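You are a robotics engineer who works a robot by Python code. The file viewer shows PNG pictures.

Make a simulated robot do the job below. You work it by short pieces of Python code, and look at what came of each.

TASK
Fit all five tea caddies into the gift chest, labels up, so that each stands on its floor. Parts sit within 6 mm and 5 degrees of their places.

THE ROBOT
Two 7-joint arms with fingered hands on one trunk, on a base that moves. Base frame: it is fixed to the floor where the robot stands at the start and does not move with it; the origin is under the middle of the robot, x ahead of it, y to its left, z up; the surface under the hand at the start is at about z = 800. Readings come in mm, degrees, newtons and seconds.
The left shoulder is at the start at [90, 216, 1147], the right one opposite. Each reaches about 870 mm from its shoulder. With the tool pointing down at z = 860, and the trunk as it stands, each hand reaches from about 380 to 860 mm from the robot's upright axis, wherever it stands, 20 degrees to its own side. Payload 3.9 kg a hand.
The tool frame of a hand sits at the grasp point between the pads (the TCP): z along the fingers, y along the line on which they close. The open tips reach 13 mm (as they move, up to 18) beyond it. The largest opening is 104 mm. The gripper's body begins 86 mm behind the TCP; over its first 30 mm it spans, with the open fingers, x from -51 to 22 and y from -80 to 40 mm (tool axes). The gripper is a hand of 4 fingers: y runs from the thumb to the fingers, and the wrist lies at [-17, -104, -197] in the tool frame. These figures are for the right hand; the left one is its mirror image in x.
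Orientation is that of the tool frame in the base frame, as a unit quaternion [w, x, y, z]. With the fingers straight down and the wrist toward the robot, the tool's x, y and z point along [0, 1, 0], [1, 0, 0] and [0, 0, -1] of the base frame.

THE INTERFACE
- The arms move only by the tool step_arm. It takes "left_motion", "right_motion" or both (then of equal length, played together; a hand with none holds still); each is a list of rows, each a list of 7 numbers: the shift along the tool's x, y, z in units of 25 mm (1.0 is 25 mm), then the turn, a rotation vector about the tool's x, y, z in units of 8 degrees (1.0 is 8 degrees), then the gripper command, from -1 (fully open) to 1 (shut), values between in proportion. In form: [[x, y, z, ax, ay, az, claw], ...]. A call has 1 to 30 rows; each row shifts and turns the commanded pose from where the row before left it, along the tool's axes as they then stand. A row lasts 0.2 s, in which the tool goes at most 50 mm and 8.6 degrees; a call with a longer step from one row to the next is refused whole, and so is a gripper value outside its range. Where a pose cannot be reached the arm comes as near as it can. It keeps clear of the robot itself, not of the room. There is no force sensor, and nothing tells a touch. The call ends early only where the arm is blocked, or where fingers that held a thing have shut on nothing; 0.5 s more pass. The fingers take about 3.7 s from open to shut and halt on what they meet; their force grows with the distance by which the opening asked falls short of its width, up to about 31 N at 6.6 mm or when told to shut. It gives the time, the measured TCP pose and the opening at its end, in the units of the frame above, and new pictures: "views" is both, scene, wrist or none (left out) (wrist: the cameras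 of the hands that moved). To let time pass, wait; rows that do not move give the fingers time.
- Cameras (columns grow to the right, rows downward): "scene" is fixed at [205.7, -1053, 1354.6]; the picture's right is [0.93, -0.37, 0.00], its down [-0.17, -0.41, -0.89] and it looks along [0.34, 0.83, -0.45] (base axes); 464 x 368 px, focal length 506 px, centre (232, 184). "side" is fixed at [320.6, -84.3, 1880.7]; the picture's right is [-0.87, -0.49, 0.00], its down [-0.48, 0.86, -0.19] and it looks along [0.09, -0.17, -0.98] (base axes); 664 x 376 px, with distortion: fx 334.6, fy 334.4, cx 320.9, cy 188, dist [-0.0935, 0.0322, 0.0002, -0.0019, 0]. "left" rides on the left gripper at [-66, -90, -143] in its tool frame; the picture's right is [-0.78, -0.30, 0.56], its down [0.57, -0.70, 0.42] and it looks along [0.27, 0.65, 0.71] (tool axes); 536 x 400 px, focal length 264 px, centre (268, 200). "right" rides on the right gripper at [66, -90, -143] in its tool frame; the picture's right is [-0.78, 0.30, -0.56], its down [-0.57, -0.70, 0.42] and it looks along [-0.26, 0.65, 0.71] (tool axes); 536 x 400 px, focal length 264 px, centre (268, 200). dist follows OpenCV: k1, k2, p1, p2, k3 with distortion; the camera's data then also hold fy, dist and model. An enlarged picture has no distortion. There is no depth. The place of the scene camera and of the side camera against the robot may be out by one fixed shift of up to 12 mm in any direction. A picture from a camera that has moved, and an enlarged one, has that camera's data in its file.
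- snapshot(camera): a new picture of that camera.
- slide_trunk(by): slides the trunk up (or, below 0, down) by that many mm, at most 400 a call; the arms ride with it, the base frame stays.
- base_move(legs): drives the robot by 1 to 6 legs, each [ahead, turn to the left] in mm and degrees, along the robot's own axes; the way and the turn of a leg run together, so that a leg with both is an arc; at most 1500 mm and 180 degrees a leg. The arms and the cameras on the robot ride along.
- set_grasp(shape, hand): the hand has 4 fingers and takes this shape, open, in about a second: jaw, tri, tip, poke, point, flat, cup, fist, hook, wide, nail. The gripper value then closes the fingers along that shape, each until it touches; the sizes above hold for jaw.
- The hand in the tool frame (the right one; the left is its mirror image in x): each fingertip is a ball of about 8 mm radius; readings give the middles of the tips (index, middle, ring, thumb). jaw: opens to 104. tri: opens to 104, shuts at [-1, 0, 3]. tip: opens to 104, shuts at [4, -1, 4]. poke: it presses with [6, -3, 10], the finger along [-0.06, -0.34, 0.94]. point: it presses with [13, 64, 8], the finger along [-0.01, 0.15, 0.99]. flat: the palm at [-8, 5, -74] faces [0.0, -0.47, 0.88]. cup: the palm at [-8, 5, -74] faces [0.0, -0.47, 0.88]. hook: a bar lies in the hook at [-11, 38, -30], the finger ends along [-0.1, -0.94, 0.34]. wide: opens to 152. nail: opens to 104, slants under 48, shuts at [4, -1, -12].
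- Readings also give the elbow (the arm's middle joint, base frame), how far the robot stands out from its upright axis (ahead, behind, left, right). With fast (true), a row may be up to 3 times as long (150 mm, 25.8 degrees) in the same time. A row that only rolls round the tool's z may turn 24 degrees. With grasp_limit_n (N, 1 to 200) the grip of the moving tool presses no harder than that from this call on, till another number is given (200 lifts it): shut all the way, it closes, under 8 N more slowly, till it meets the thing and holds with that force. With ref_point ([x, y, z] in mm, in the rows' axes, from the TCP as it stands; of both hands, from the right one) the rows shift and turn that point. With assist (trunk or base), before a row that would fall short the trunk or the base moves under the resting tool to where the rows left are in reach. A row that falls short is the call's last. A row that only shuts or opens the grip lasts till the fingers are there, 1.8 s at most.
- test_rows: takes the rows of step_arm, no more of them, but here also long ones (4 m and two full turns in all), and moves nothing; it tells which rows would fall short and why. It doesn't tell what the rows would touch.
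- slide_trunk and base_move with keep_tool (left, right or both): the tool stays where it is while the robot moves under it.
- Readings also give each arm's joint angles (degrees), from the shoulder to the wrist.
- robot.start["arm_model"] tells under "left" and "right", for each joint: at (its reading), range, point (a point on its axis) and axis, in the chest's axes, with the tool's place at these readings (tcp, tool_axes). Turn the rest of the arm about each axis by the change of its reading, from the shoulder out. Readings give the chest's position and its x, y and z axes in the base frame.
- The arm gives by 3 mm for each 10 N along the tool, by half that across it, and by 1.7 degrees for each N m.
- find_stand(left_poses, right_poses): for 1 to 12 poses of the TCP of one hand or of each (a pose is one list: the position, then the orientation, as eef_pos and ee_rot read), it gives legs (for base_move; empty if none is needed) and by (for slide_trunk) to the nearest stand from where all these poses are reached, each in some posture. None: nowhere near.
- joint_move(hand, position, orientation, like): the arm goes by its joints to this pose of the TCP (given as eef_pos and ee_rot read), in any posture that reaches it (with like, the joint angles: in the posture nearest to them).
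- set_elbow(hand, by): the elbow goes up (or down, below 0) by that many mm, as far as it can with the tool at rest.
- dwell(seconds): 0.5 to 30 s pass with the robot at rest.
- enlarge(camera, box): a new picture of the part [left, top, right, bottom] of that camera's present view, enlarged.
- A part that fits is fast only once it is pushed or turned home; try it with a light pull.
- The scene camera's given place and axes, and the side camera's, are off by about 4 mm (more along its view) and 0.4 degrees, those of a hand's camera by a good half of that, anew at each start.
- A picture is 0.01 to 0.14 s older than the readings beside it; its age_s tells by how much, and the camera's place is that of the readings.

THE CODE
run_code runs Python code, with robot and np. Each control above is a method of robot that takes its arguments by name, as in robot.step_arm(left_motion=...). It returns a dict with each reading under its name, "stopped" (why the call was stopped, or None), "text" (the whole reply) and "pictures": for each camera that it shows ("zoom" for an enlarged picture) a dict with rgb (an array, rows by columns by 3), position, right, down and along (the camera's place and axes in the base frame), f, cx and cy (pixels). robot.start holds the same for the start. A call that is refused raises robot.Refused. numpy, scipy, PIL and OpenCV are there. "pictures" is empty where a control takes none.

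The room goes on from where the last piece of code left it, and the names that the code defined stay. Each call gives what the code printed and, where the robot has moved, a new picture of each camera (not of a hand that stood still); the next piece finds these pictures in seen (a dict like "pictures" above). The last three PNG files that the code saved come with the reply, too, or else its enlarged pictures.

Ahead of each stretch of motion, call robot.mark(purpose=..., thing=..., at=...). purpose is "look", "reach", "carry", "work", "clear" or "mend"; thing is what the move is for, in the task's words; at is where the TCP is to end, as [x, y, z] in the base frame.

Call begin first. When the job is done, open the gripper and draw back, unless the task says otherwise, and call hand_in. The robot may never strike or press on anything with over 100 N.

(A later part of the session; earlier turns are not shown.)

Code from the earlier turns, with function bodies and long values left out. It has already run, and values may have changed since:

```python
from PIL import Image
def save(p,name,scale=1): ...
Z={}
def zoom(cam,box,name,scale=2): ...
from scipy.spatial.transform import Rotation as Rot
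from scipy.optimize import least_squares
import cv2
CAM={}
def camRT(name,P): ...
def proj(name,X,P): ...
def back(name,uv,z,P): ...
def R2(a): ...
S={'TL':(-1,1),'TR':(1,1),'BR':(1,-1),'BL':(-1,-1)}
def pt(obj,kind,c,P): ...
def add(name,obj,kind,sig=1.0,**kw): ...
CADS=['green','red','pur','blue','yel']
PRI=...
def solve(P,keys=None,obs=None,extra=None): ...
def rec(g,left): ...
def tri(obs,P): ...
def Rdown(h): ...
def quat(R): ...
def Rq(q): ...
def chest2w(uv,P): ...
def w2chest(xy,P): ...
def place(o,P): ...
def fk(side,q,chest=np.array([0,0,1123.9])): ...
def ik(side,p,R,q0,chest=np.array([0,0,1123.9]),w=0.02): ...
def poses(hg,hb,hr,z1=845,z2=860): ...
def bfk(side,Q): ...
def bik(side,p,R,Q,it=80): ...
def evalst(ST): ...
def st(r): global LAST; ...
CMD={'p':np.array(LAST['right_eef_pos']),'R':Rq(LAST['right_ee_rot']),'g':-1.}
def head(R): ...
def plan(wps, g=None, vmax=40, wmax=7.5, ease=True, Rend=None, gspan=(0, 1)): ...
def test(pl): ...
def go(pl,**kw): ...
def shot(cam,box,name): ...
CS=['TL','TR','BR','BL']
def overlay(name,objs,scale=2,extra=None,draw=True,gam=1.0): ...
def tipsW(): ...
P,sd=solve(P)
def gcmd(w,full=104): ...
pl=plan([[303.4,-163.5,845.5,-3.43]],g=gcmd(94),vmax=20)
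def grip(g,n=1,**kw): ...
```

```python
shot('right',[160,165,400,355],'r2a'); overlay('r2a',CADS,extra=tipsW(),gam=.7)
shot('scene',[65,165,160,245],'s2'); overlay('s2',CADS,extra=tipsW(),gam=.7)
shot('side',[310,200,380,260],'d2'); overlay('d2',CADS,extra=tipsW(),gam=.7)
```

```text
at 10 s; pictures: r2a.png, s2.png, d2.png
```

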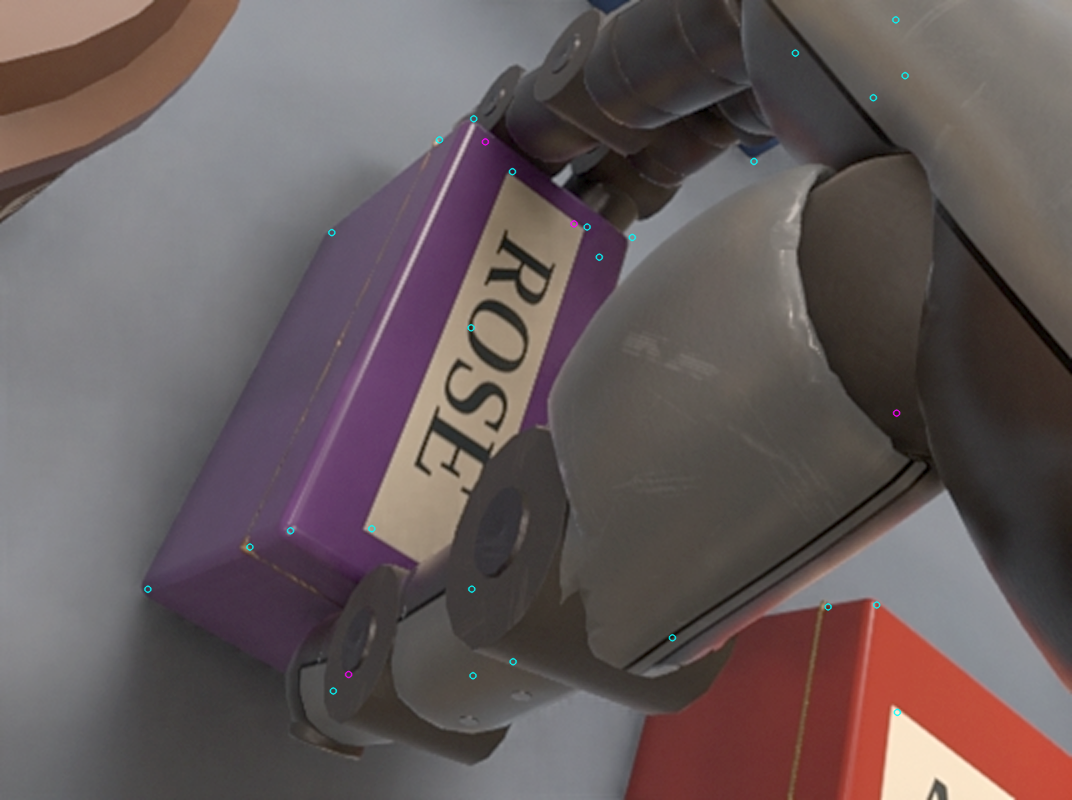

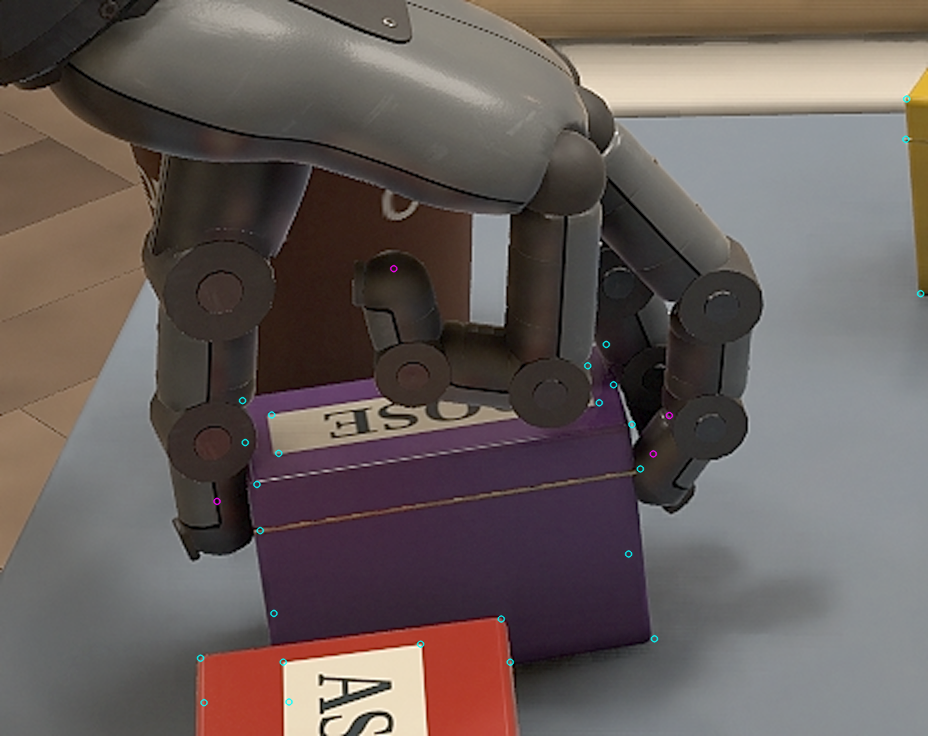

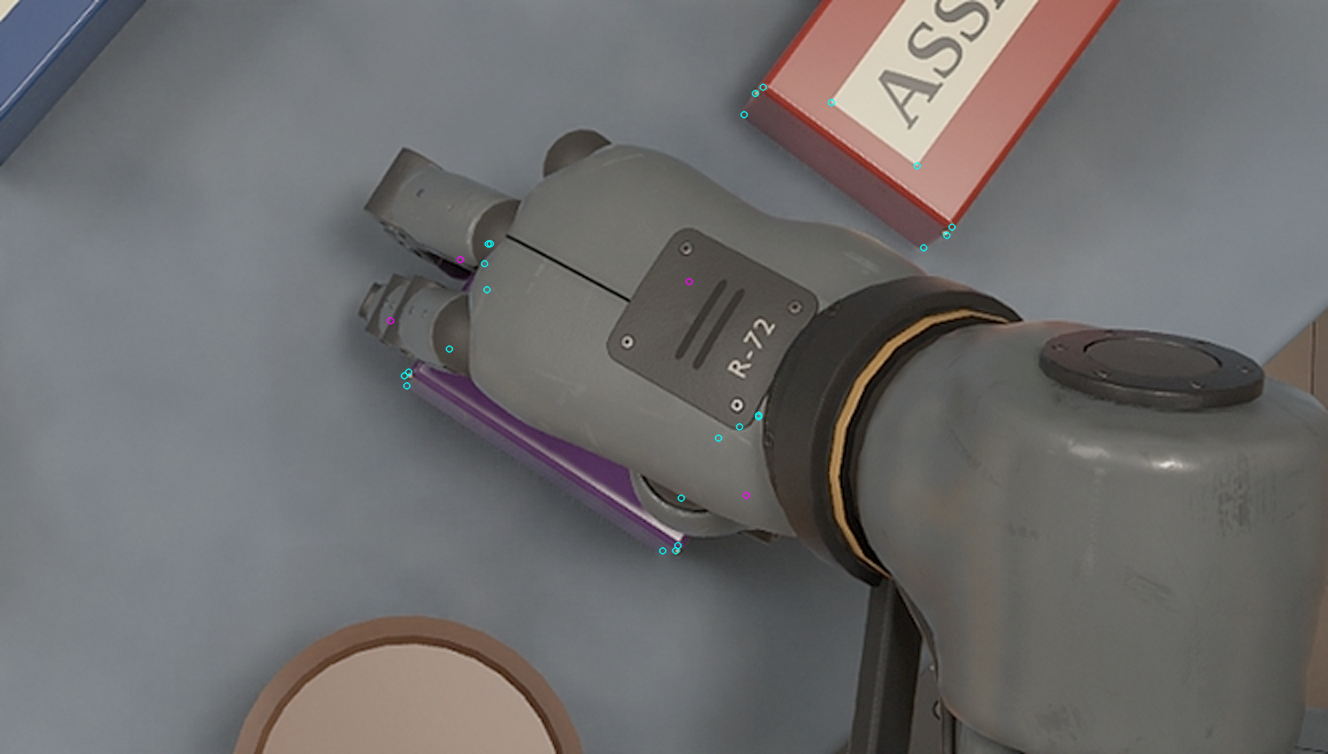

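```python
HC=P['pose_chest'][2]
xy=chest2w([-10+4,-50+3],P)
robot.mark(purpose='carry',thing='Rose tea caddy',at=[float(xy[0]),float(xy[1]),858])
pl=plan([[305,-167,880,-3.4],[335,-205,918,-5],[450,-400,925,-14],[xy[0],xy[1],898,HC]],vmax=35)
t=robot.test_rows(right_motion=pl['rows'])['text']; print(t)
if t.startswith('every'): r=go(pl)
```

```text
every row is in reach
right fingertips at the last pose, as now bent (base frame): [[592.0, -564.0, 891.0], [579.0, -583.0, 893.0], [525.0, -583.0, 956.0], [497.0, -541.0, 893.0]]
t 12.6 stopped stopped in row 10 (right hand): the held thing left the tool; the commanded pose is now the measured one pos [425.8, -359.0, 923.4] head -12.09 tilt [-0.18  0.59] w 61.8
 tips [[11.0, 46.8, 3.6], [-11.1, 28.5, 3.7], [-30.5, -6.7, -54.6], [0.4, -38.4, 2.9]] 
 q [-23.5, 24.2, -1.7, 126.4, 9.9, -66.0, 22.9] elbow [-26.3, -337.6, 1074.3] chest [0.9, -0.3, 1324.1]
clock: 12.6
left_eef_pos: [546.3, -27.2, 1337.2]
left_ee_rot: [0.0, 0.707, 0.707, 0.0]
left_gripper_width: 103.9
left_shape: jaw
left_fingertips: [[-12.1, 58.9, 3.6], [11.6, 59.6, 3.6], [34.9, 60.3, -0.2], [-0.3, -60.2, 1.2]]
left_joint angles: [101.3, 45.9, -59.9, 89.0, -106.0, 93.9, -117.3]
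left_elbow: [347.2, 306.7, 1447.1]
right_eef_pos: [425.8, -359.0, 923.4]
right_ee_rot: [-0.005, 0.778, 0.6
 cmd [ 425.8 -359.   923.4] -12.09
at 13 s; pictures: scene, right, side
```

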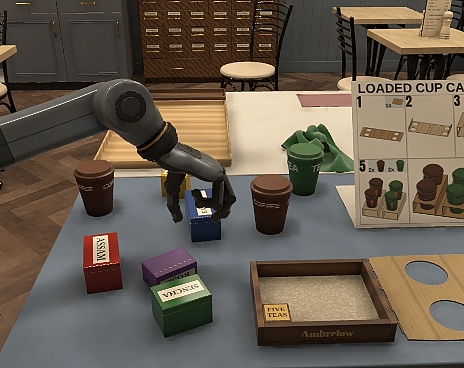

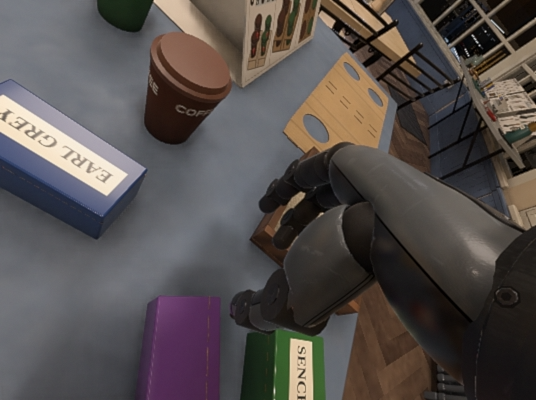

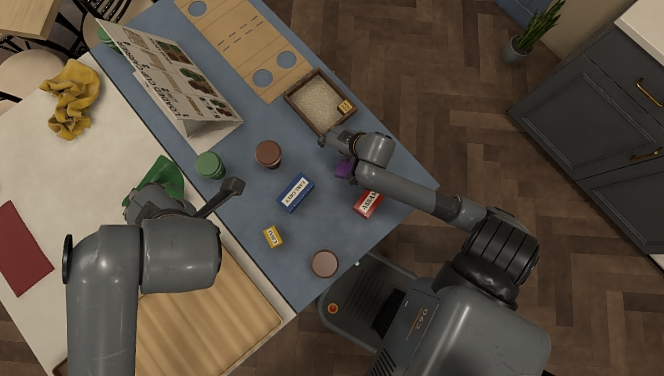

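```python
shot('right',[110,230,340,400],'r3a'); overlay('r3a',CADS,extra=tipsW(),gam=.8)
shot('scene',[128,235,228,342],'s3'); overlay('s3',CADS,gam=.7)
shot('scene',[150,130,250,230],'s3h'); overlay('s3h',[],extra=tipsW(),gam=.6)
```

```text
at 15 s; pictures: r3a.png, s3.png, s3h.png
```

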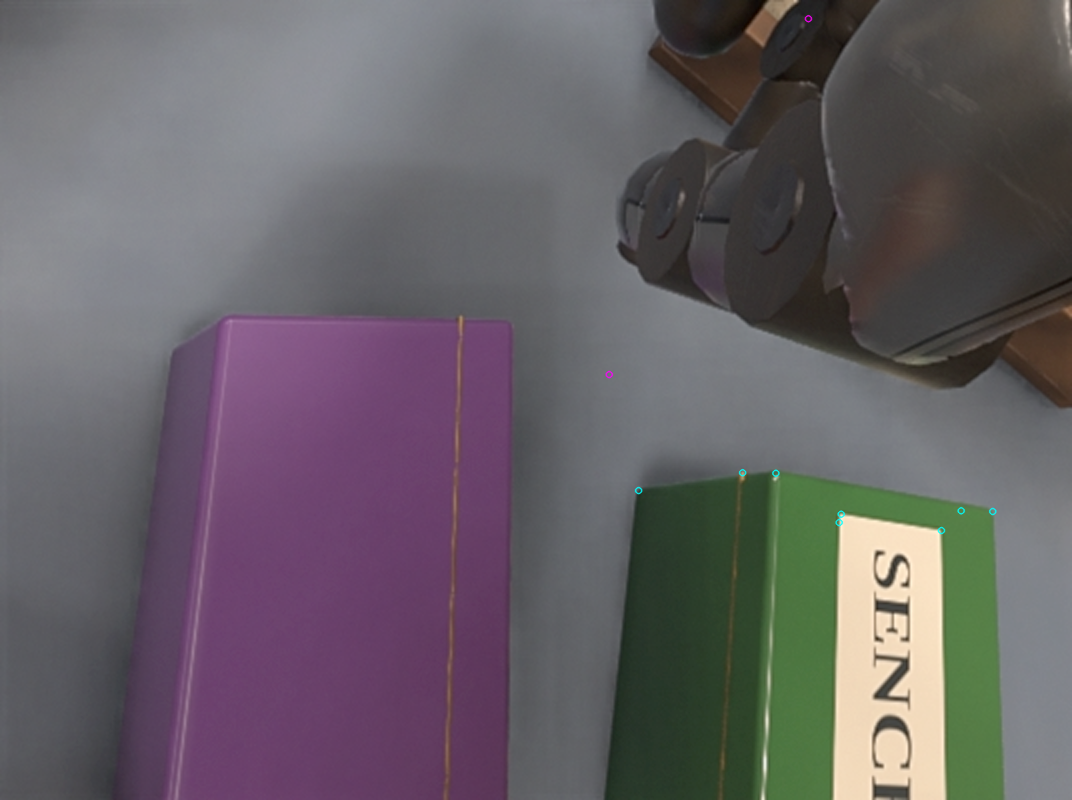

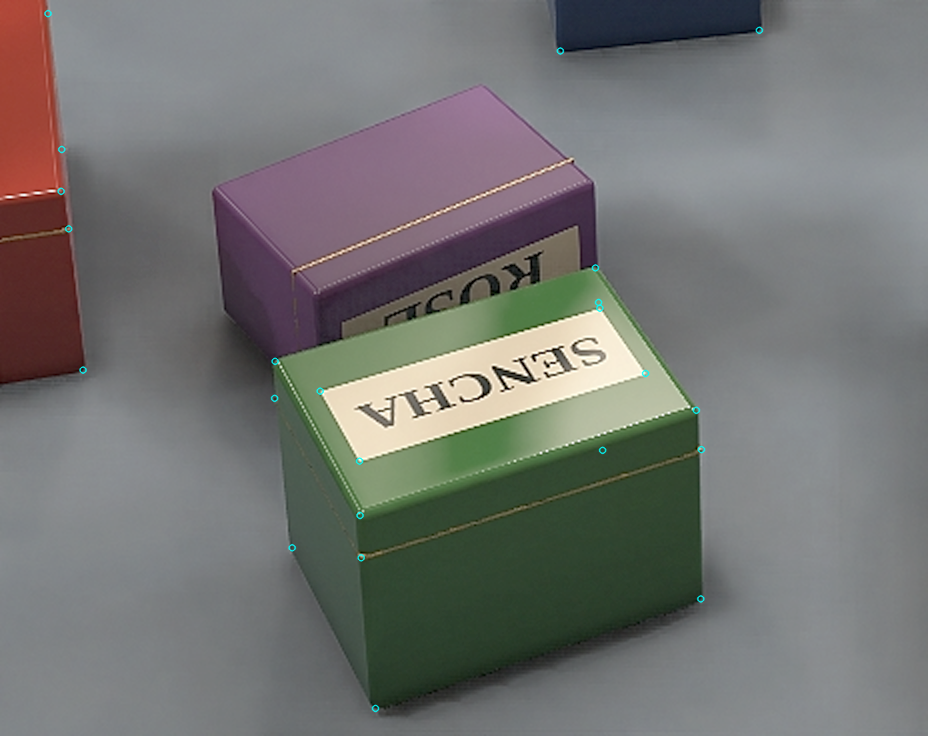

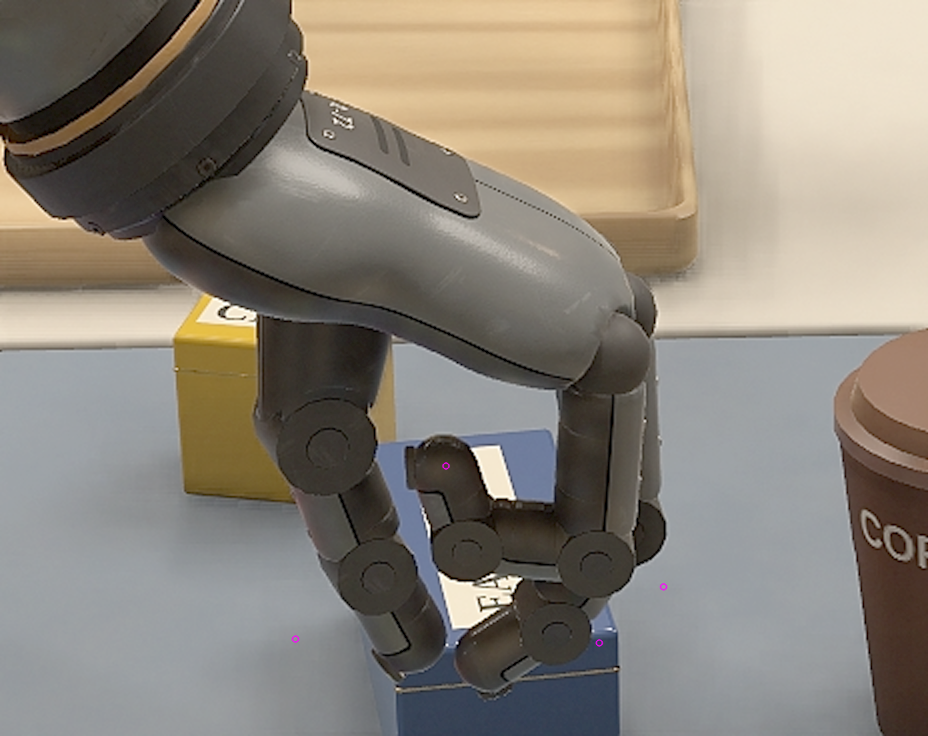

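```python
def lpt(o,kind,c):
    s=np.array(S[c],float); L,W,l_,w_=P['dim_'+o]; H,hs=P['H']
    if kind=='lab': return np.r_[s*[l_/2,w_/2],H+.2]
    if kind=='top': return np.r_[s*[L/2-.7,W/2-.7],H-.7]
    if kind=='seam': return np.r_[s*[L/2,W/2],hs]
    if kind=='bot': return np.r_[s*[L/2-.7,W/2-.7],.7]
def fit6(o,obs,t0,R0):
    def f(x):
        R=Rot.from_rotvec(x[3:]).as_matrix()@R0
        return np.concatenate([(proj(n,x[:3]+R@lpt(o,k,c),P)[0]-np.array(uv)/2)*(1 if k in('lab','seam') else .5) for n,k,c,uv in obs])
    s=least_squares(f,np.r_[t0,0,0,0]); print('fit rms',np.sqrt(np.mean(s.fun**2)).round(2))
    return s.x[:3],Rot.from_rotvec(s.x[3:]).as_matrix()@R0
Rz=lambda a:Rot.from_euler('z',a,degrees=True).as_matrix()
Rx=lambda a:Rot.from_euler('x',a,degrees=True).as_matrix()
Ry=lambda a:Rot.from_euler('y',a,degrees=True).as_matrix()
tP,RP=fit6('pur',[('s3','seam','BL',(573,159)),('s3','seam','BR',(293,272)),('s3','bot','BL',(483,85)),('s3','bot','BR',(214,189)),('s3','top','BL',(594,181)),('s3','lab','BL',(578,226)),('s3','lab','BR',(341,323)),('s3','bot','TR',(225,315)),('r3a','seam','BL',(461,316)),('r3a','top','BL',(511,322)),('r3a','bot','BL',(224,317)),('r3a','bot','TL',(173,352))],np.array([370,-320,819]),Rz(9)@Rx(90)@Rz(180))
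print(tP,RP,np.degrees(np.arctan2(-RP[1,0],-RP[0,0])))
print([ (tP+RP@lpt('pur',k,c)).round(0) for k in('top','bot') for c in('BL','BR')])
print([pt('red','top',c,P).round(0) for c in CS]); print([pt('green','top',c,P).round(0) for c in CS])
TP=[('Gpick',P['pose_green'][:2],-85.9),('Gput',place('green',P),-20),('Ppick',np.array([365,-300]),-81),('P-110',place('pur',P),-110),('P70',place('pur',P),70),('Bpick',P['pose_blue'][:2],-11.4),('B70',chest2w([16,40],P),70),('B-110',place('blue',P),-110),('Rpick',P['pose_red'][:2],-7.9),('Rput',place('red',P),-20),('Y-33',P['pose_yel'][:2],-32.7),('Y57',P['pose_yel'][:2],57.3),('Y70',place('yel',P),70)]
ST=[(0,0,0,dz) for dz in(-50,0,50,100,150,200,250)]
M,QQ=evalst(ST); print([t[0] for t in TP])
for s,m in zip(ST,M): print(s,m.round(0))
print(QQ[:,5].round(0))
```

```text
fit rms 0.33
[ 362.55 -326.65  818.44] [[-0.97 -0.    0.24]
 [-0.24 -0.01 -0.97]
 [ 0.   -1.    0.01]] 14.101053836481174
[array([ 413., -370.,  837.]), array([ 338., -388.,  838.]), array([ 400., -318.,  837.]), array([ 325., -337.,  837.])]
[array([ 301., -251.,  854.]), array([ 288., -347.,  854.]), array([ 231., -339.,  854.]), array([ 244., -243.,  854.])]
[array([ 400., -480.,  854.]), array([ 323., -486.,  854.]), array([ 319., -429.,  854.]), array([ 396., -424.,  854.])]
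['Gpick', 'Gput', 'Ppick', 'P-110', 'P70', 'Bpick', 'B70', 'B-110', 'Rpick', 'Rput', 'Y-33', 'Y57', 'Y70']
(0, 0, 0, -50) [   1.   27.  -87.   12.   11.   -3.   14.    7. -405.   25.    9.   10.   13.]
(0, 0, 0, 0) [   1.   26.  -93.    1.    9.    2.   12.  -23. -345.   25.    9.   11.   11.]
(0, 0, 0, 50) [   3.   24.  -74.    8.    5.    7.    9.    8. -278.   27.   12.   13.    8.]
(0, 0, 0, 100) [   7.   21.    7.    4.   -2.   11.    2.    8. -204.   30.   10.   16.    1.]
(0, 0, 0, 150) [  11.   17.   12.   10.  -14.   17.   -9.    5. -114.   34.   15.   21.  -10.]
(0, 0, 0, 200) [ 17.  12.  16.   9. -27.  23. -24.  -2.   0.  30.  18.  26. -24.]
(0, 0, 0, 250) [ 24.   3.  19.  -0. -48.  31. -43. -13.  10.  26.  24.  33. -43.]
[[ -19.   21.   -1.  119.  -16.  -98.   86.]
 [  17.   47.   -6.   70.   36.  -52.   18.]
 [ -20.   -2.  -17.  120.  -44.  -99.   82.]
 [  25.   33.   -5.   64.   -2.  -99.  104.]
 [  49.   52.  -19.   16.   90.  -89. -109.]
 [  -4.   33.  -31.  121.   -4.  -75.   53.]
 [  51.   46.  -21.   21.   89.  -84.  -99.]
 [  39.   27.  -13.   48.   -1.  -98.  111.]
 [ -60.   52.  -14.  144.  -15.  -44.   59.]
 [  -8.   44.   -1.  103.   24.  -59.   33.]
 [   7.    7.  -48.  104.  -27.  -97.   78.]
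 [  12.   35.  -40.  118.   39.  -63.   -6.]
 [  49.   50.  -21.   20.   91.  -87. -104.]]
at 15 s; pictures: none, as the robot has not moved
```

```python
def tgo(pl,**kw):
    t=robot.test_rows(right_motion=pl['rows'])['text']; print(len(pl['rows']),t)
    if t.startswith('every'): return go(pl,**kw)
hG=P['pose_green'][2]+90
gG=np.r_[P['pose_green'][:2],847.5]+7*Rdown(hG)[:,0]
robot.mark(purpose='reach',thing='Sencha tea caddy',at=[float(v) for v in gG])
r=robot.set_grasp(shape='jaw',hand='right'); st(r)
CMD.update(p=np.array(r['right_eef_pos']),R=Rq(r['right_ee_rot']),g=-1.)
pl=plan([[380,-435,908,-68],[gG[0],gG[1],880,hG]],g=gcmd(76))
r=tgo(pl)
```

```text
t 15.5 stopped None pos [425.4, -358.6, 923.6] head -12.02 tilt [-0.06  0.25] w 95.4
 tips [[13.1, 54.8, 3.9], [-11.5, 55.3, 5.2], [-33.4, 50.9, 2.2], [0.1, -58.5, 1.7]] 
 q [-23.5, 24.1, -1.7, 126.4, 9.7, -65.8, 22.9] elbow [-28.0, -335.6, 1072.4] chest [0.3, 0.3, 1324.4]
12 every row is in reach
right fingertips at the last pose, as now bent (base frame): [[382.0, -509.0, 877.0], [359.0, -514.0, 877.0], [335.0, -515.0, 881.0], [362.0, -394.0, 880.0]]
t 18.9 stopped None pos [365.6, -454.2, 880.1] head -85.87 tilt [0.22 0.35] w 74.9
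 tips [[10.7, 44.1, 4.2], [-10.7, 45.6, 4.1], [-33.9, 45.7, 0.0], [0.1, -45.5, 3.5]] 
 q [-17.7, 11.6, 1.7, 111.0, -23.9, -89.1, 82.3] elbow [5.5, -279.8, 1046.5] chest [0.4, 0.4, 1324.6]
 cmd [ 366.7  -454.35  880.  ] -85.91
at 19 s; pictures: scene, right, side
```

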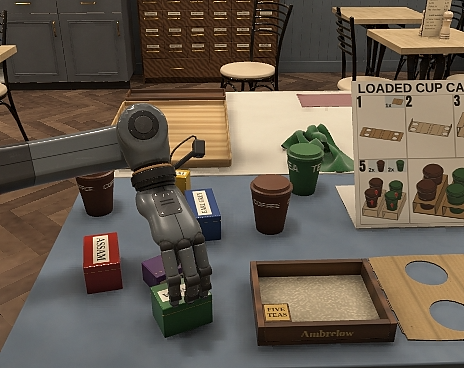

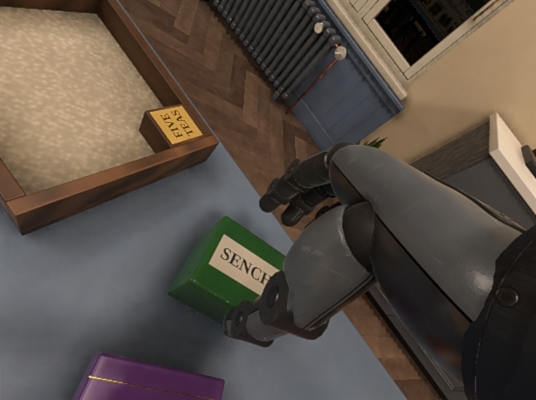

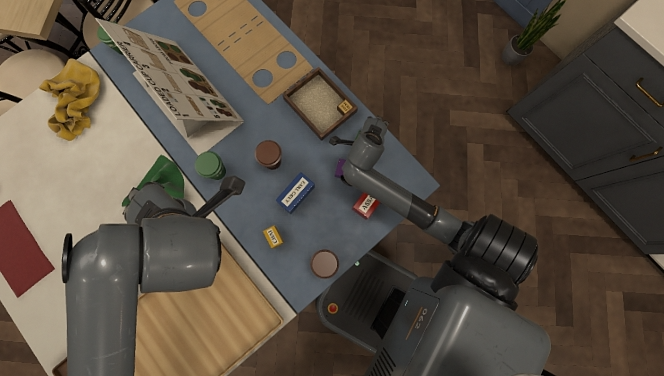

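```python
shot('right',[150,180,370,345],'r4a'); overlay('r4a',['green'],extra=tipsW(),gam=.7)
shot('right',[0,0,240,240],'r4b'); overlay('r4b',['chest'],gam=.7)
```

```text
at 19 s; pictures: r4a.png, r4b.png
```

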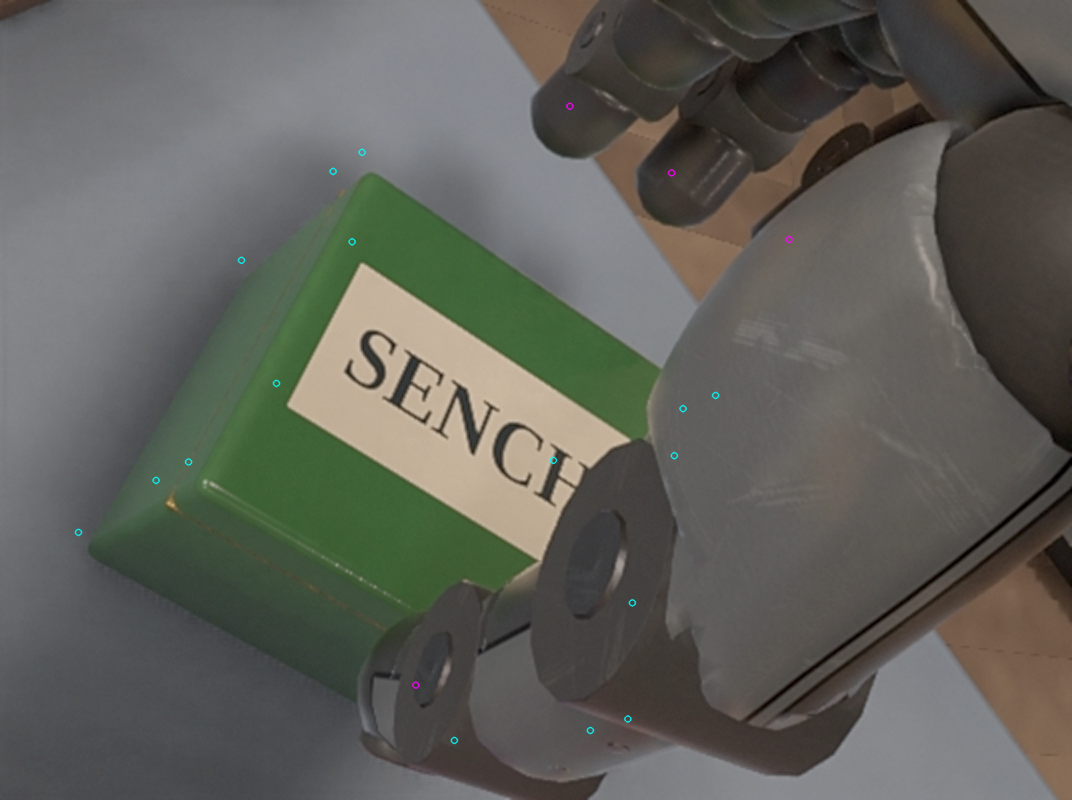

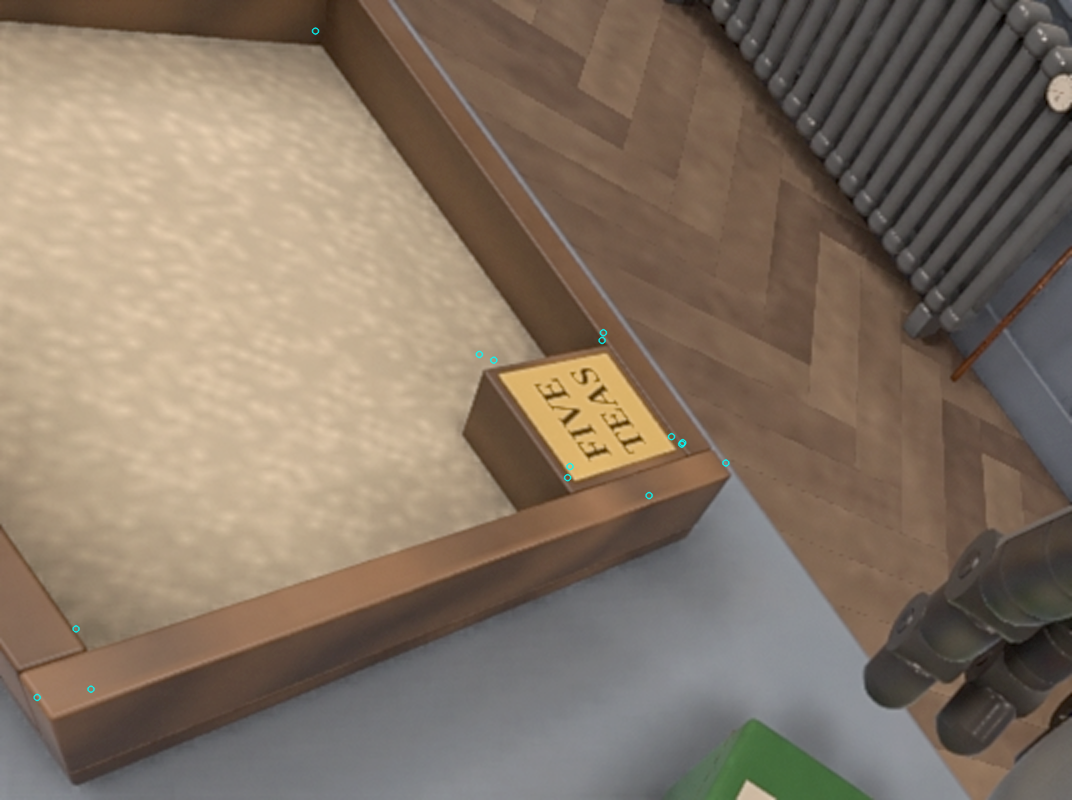

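```python
add('r4a','green','lab',TL=(361,263),BL=(287,406))
add('r4a','green','seam',1.5,TL=(343,191),BL=(169,504))
add('r4a','green','bot',3,BL=(89,550))
add('r4b','chest','lab',TR=(499,374),BR=(606,353),BL=(675,449),TL=(575,481))
add('r4b','chest','blk',TR=(484,368),TL=(572,492))
add('r4b','chest','floor',BR=(321,44))
add('r4b','chest','in',TL=(86,650))
add('r4b','chest','out',1.5,TL=(50,719),BL=(729,475))
add('r3a','green','lab',BL=(840,517),TL=(942,532))
add('r3a','green','seam',1.5,BL=(741,477))
add('r3a','green','bot',3,BL=(637,494))
add('r2a','red','lab',TL=(892,706)); add('r2a','red','seam',1.5,TL=(824,602))
P,sd=solve(P)
for k in P: print(k,P[k],sd[k])
```

```text
rms 0.6026495767099238 max 2.3533310736267294
shift [-3.9   2.04 -8.9 ] [2.55 2.69 3.11]
z0 [799.5] [1.76]
H [54.79 43.51] [0.23 0.23]
cam_scene [-2.47  1.86  3.33 -0.18  0.12  0.13] [2.48 2.6  3.07 0.03 0.09 0.05]
cam_side [-0.69 -1.09 -0.3  -0.08 -0.14  0.09] [2.54 2.46 2.89 0.09 0.14 0.1 ]
cam_left [-0.34  2.57  0.2  -0.11 -0.03  0.15] [1.31 1.47 1.53 0.16 0.16 0.14]
cam_right [-0.03 -2.09 -1.89 -0.01  0.01 -0.05] [1.04 0.88 1.24 0.09 0.08 0.08]
pose_green [ 358.73 -452.55 -175.95] [0.63 0.61 0.12]
dim_green [78.43 58.34 66.44 26.04] [0.19 0.19 0.17 0.14]
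pose_red [ 264.95 -292.61  -97.9 ] [0.6  0.59 0.13]
dim_red [98.23 58.62 83.05 25.97] [0.37 0.25 0.27 0.18]
pose_pur [ 302.65 -161.05  176.52] [0.67 0.67 0.18]
dim_pur [78.58 38.53 66.48 17.1 ] [0.29 0.34 0.24 0.26]
pose_blue [ 479.08 -202.19   78.52] [0.76 0.72 0.12]
dim_blue [118.15  58.35 100.18  26.08] [0.33 0.2  0.26 0.16]
pose_yel [469.2  -49.63 -32.76] [0.87 0.87 0.15]
dim_yel [58.62 38.61 49.68 17.29] [0.23 0.23 0.18 0.15]
pose_chest [ 563.55 -511.19  -19.97] [0.86 0.81 0.1 ]
dim_chest [180.64 140.63   9.68  39.43  38.98  38.24  11.86  38.9 ] [0.43 0.33 0.11 0.21 0.22 0.29 0.41 0.28]
lab_chest [34.19 34.06] [0.2  0.22]
jit_0 [ 0.27 -0.39 -0.44  0.02 -0.03  0.01] [0.5  0.54 0.51 0.06 0.07 0.05]
jit_217.8_1030.2 [ 0.04  0.67 -0.02 -0.04  0.05  0.08] [0.43 0.53 0.41 0.07 0.07 0.06]
jit_217.2_988.1 [-0.47 -0.28  0.14 -0.02  0.02 -0.03] [0.48 0.55 0.52 0.08 0.08 0.08]
jit_350.5_1068.0 [ 0.1  -0.01 -0.1   0.01 -0.01 -0.01] [0.44 0.49 0.53 0.07 0.07 0.08]
jit_425.0_1024.4 [ 0.24 -0.14  0.63 -0.01 -0.03 -0.04] [0.59 0.58 0.45 0.07 0.07 0.06]
at 19 s; pictures: none, as the robot has not moved
```

```python
HC=P['pose_chest'][2]
hG=P['pose_green'][2]+90
gG=np.r_[P['pose_green'][:2],847]+7*Rdown(hG)[:,0]
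def rebase(a=0.6):
    CMD['p']=CMD['p']+a*(np.array(LAST['right_eef_pos'])-CMD['p'])
    CMD['R']=CMD['R']@Rot.from_rotvec(a*Rot.from_matrix(CMD['R'].T@Rq(LAST['right_ee_rot'])).as_rotvec()).as_matrix()
rebase(0.8)
r=go(plan([[*gG,hG]],vmax=20))
r=grip(1,grasp_limit_n=22)
shot('right',[160,160,380,325],'r5a'); overlay('r5a',['green'],extra=tipsW(),gam=.7)
shot('scene',[135,255,230,345],'s5'); overlay('s5',['green'],extra=tipsW(),gam=.6)
```

```text
t 20.1 stopped None pos [365.2, -453.1, 847.7] head -85.76 tilt [-0.11 -0.23] w 77.1
 tips [[11.3, 46.7, 4.3], [-10.7, 45.6, 4.1], [-33.9, 45.7, 0.0], [0.2, -47.2, 3.0]] 
 q [-18.2, 12.9, -0.7, 105.8, -24.2, -85.2, 86.9] elbow [3.4, -286.5, 1048.0] chest [0.3, 0.5, 1324.1]
 cmd [ 365.71 -452.06  847.  ] -85.95
t 21.8 stopped None pos [365.1, -453.0, 847.6] head -85.76 tilt [-0.22 -0.24] w 50.9
 tips [[9.9, 33.0, 4.3], [-11.0, 33.0, 4.3], [-32.6, 32.7, 0.3], [0.3, -36.5, 3.0]] 
 q [-18.2, 12.9, -0.7, 105.8, -24.2, -85.2, 86.9] elbow [3.4, -286.5, 1048.0] chest [0.3, 0.3, 1324.1]
at 22 s; pictures: scene, right, side, r5a.png, s5.png
```

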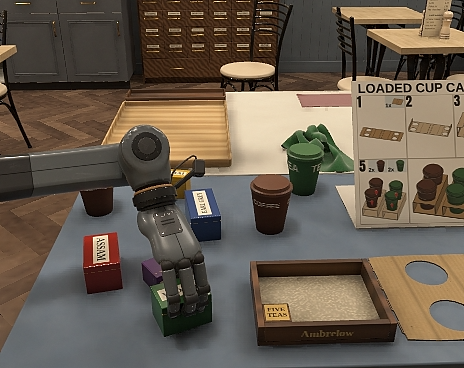

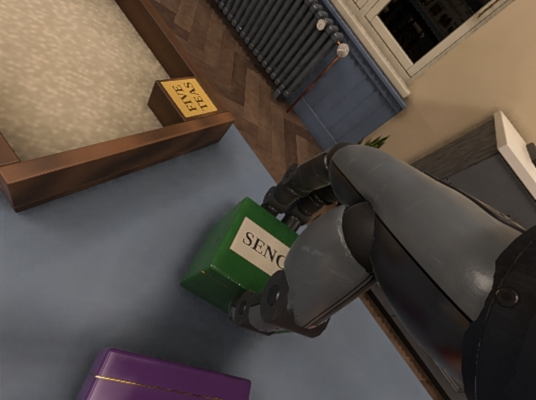

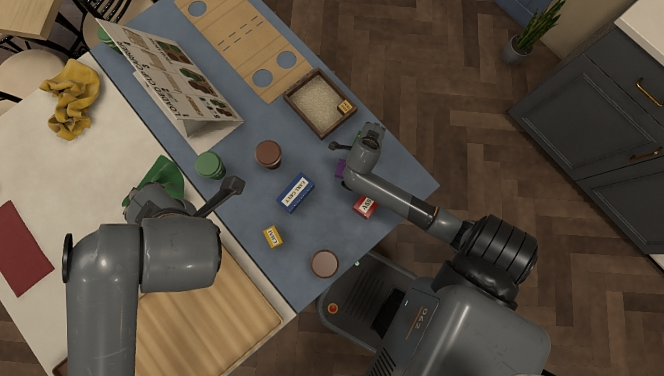

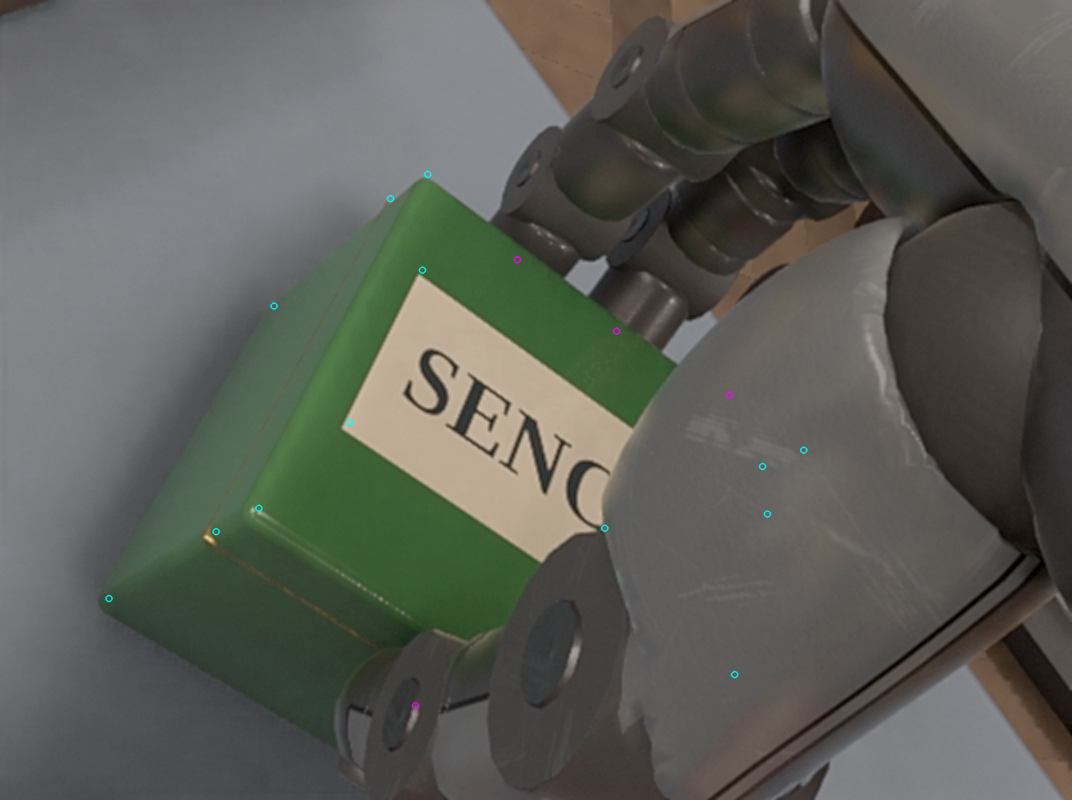

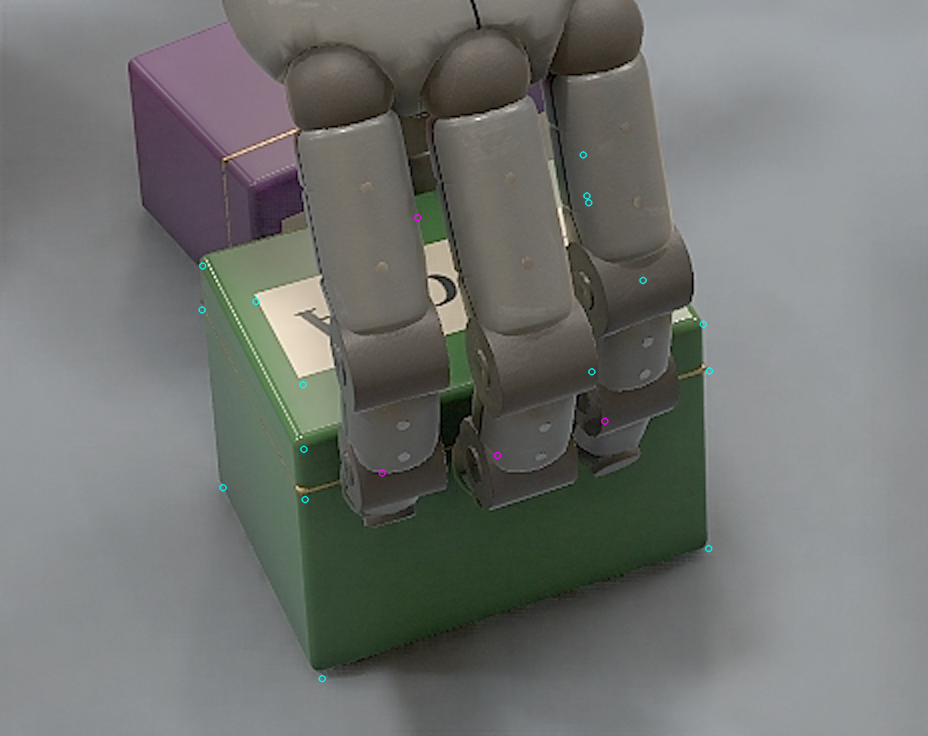

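```python
xy=chest2w([60.3,-30.3+7],P)
robot.mark(purpose='carry',thing='Sencha tea caddy',at=[float(xy[0]),float(xy[1]),859])
r=go(plan([[gG[0],gG[1],862,hG]],vmax=15))
shot('right',[160,160,380,325],'r6a'); overlay('r6a',[],extra=tipsW(),gam=.7)
shot('scene',[135,250,230,340],'s6'); overlay('s6',['green'],gam=.6)
```

```text
t 23.0 stopped None pos [365.9, -453.0, 861.5] head -85.76 tilt [-0.11 -0.23] w 50.2
 tips [[9.9, 33.0, 4.3], [-11.0, 33.0, 4.3], [-32.6, 32.7, 0.3], [0.3, -36.5, 3.0]] 
 q [-18.1, 12.9, -0.1, 108.3, -24.0, -87.2, 85.3] elbow [3.4, -286.5, 1048.0] chest [0.5, 0.2, 1324.1]
 cmd [ 365.71 -452.06  862.  ] -85.95
at 23 s; pictures: scene, right, side, r6a.png, s6.png
```

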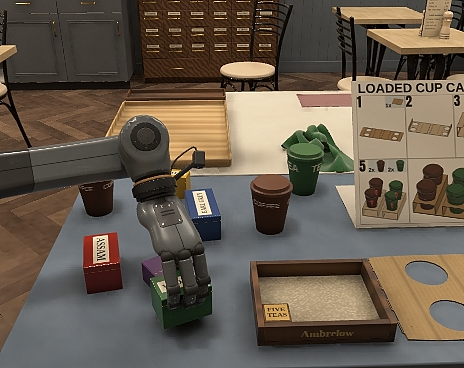

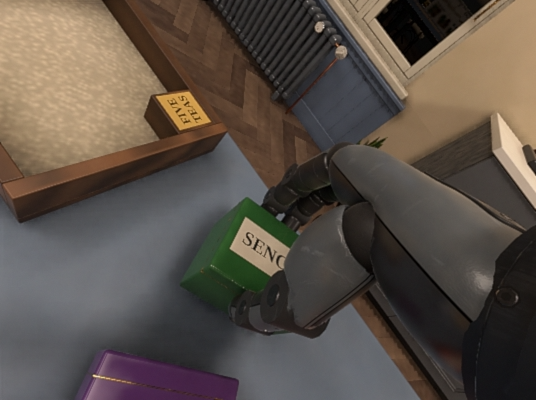

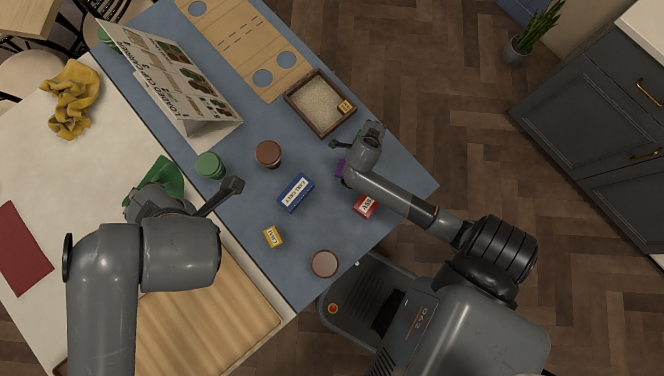

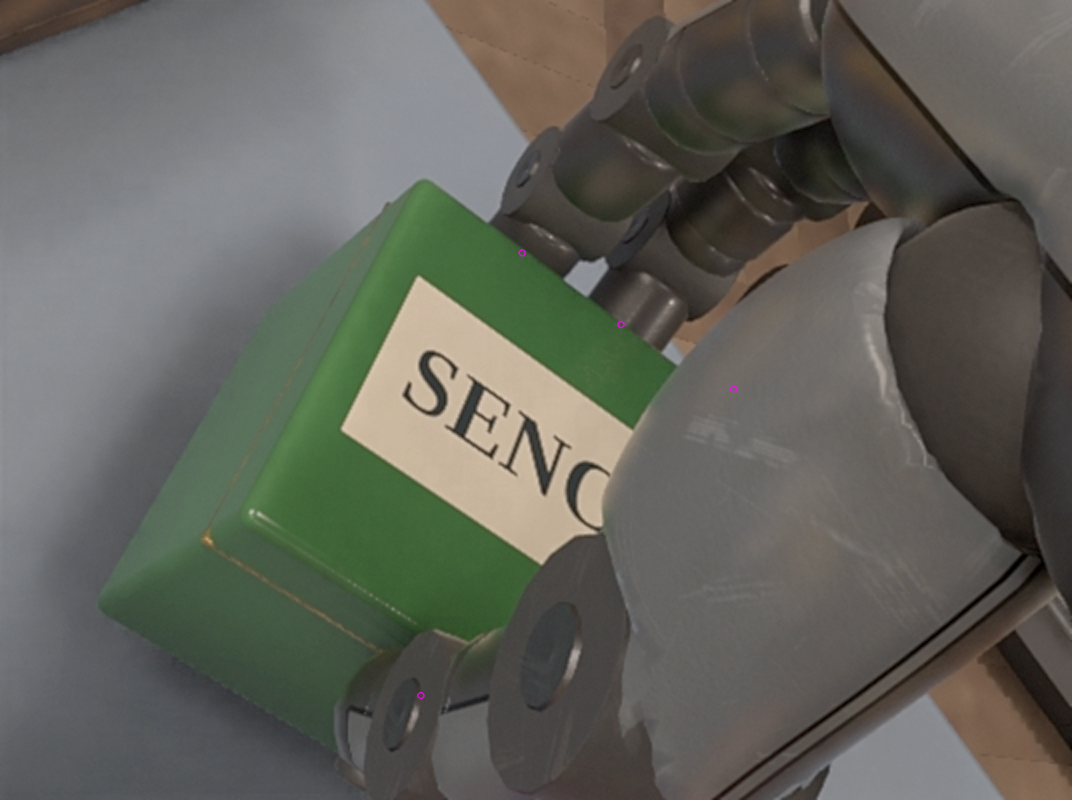

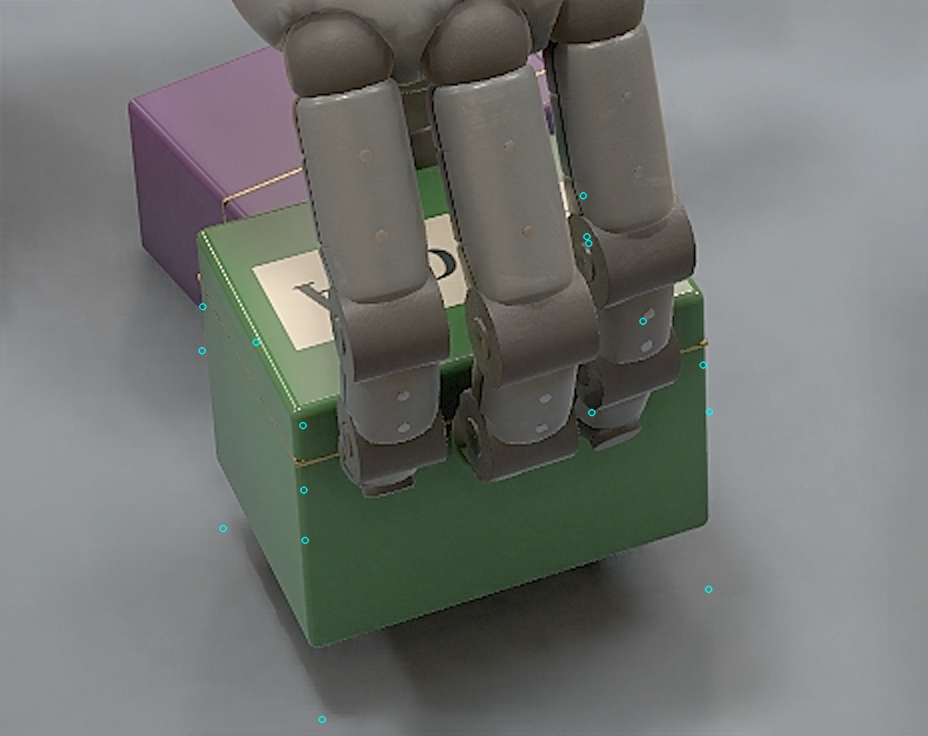

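```python
xy=chest2w([60.3-4+2,-30.3+4+7],P)
pl=plan([[385,-460,897,-82],[480,-505,910,-52],[585,-541,902,-24],[xy[0],xy[1],891,HC]],vmax=30)
r=tgo(pl)
shot('right',[130,130,400,400],'r7a'); overlay('r7a',['chest'],gam=.7)
shot('scene',[300,225,410,335],'s7'); overlay('s7',['chest'],gam=.6)
shot('side',[278,60,360,135],'d7'); overlay('d7',['chest'],gam=.6)
```

```text
13 every row is in reach
right fingertips at the last pose, as now bent (base frame): [[646.0, -551.0, 887.0], [639.0, -570.0, 887.0], [632.0, -590.0, 891.0], [578.0, -537.0, 888.0]]
t 26.1 stopped None pos [611.5, -550.9, 890.0] head -20.04 tilt [-0.19 -0.13] w 49.7
 tips [[9.9, 33.0, 4.3], [-11.0, 33.0, 4.3], [-32.6, 32.7, 0.3], [0.3, -36.5, 3.0]] 
 q [17.3, 40.4, -3.4, 65.9, 30.9, -50.0, 15.8] elbow [183.8, -406.3, 1121.0] chest [0.5, 0.1, 1324.6]
 cmd [ 611.75 -549.24  891.  ] -19.97
at 26 s; pictures: scene, right, side, r7a.png, s7.png, d7.png
```

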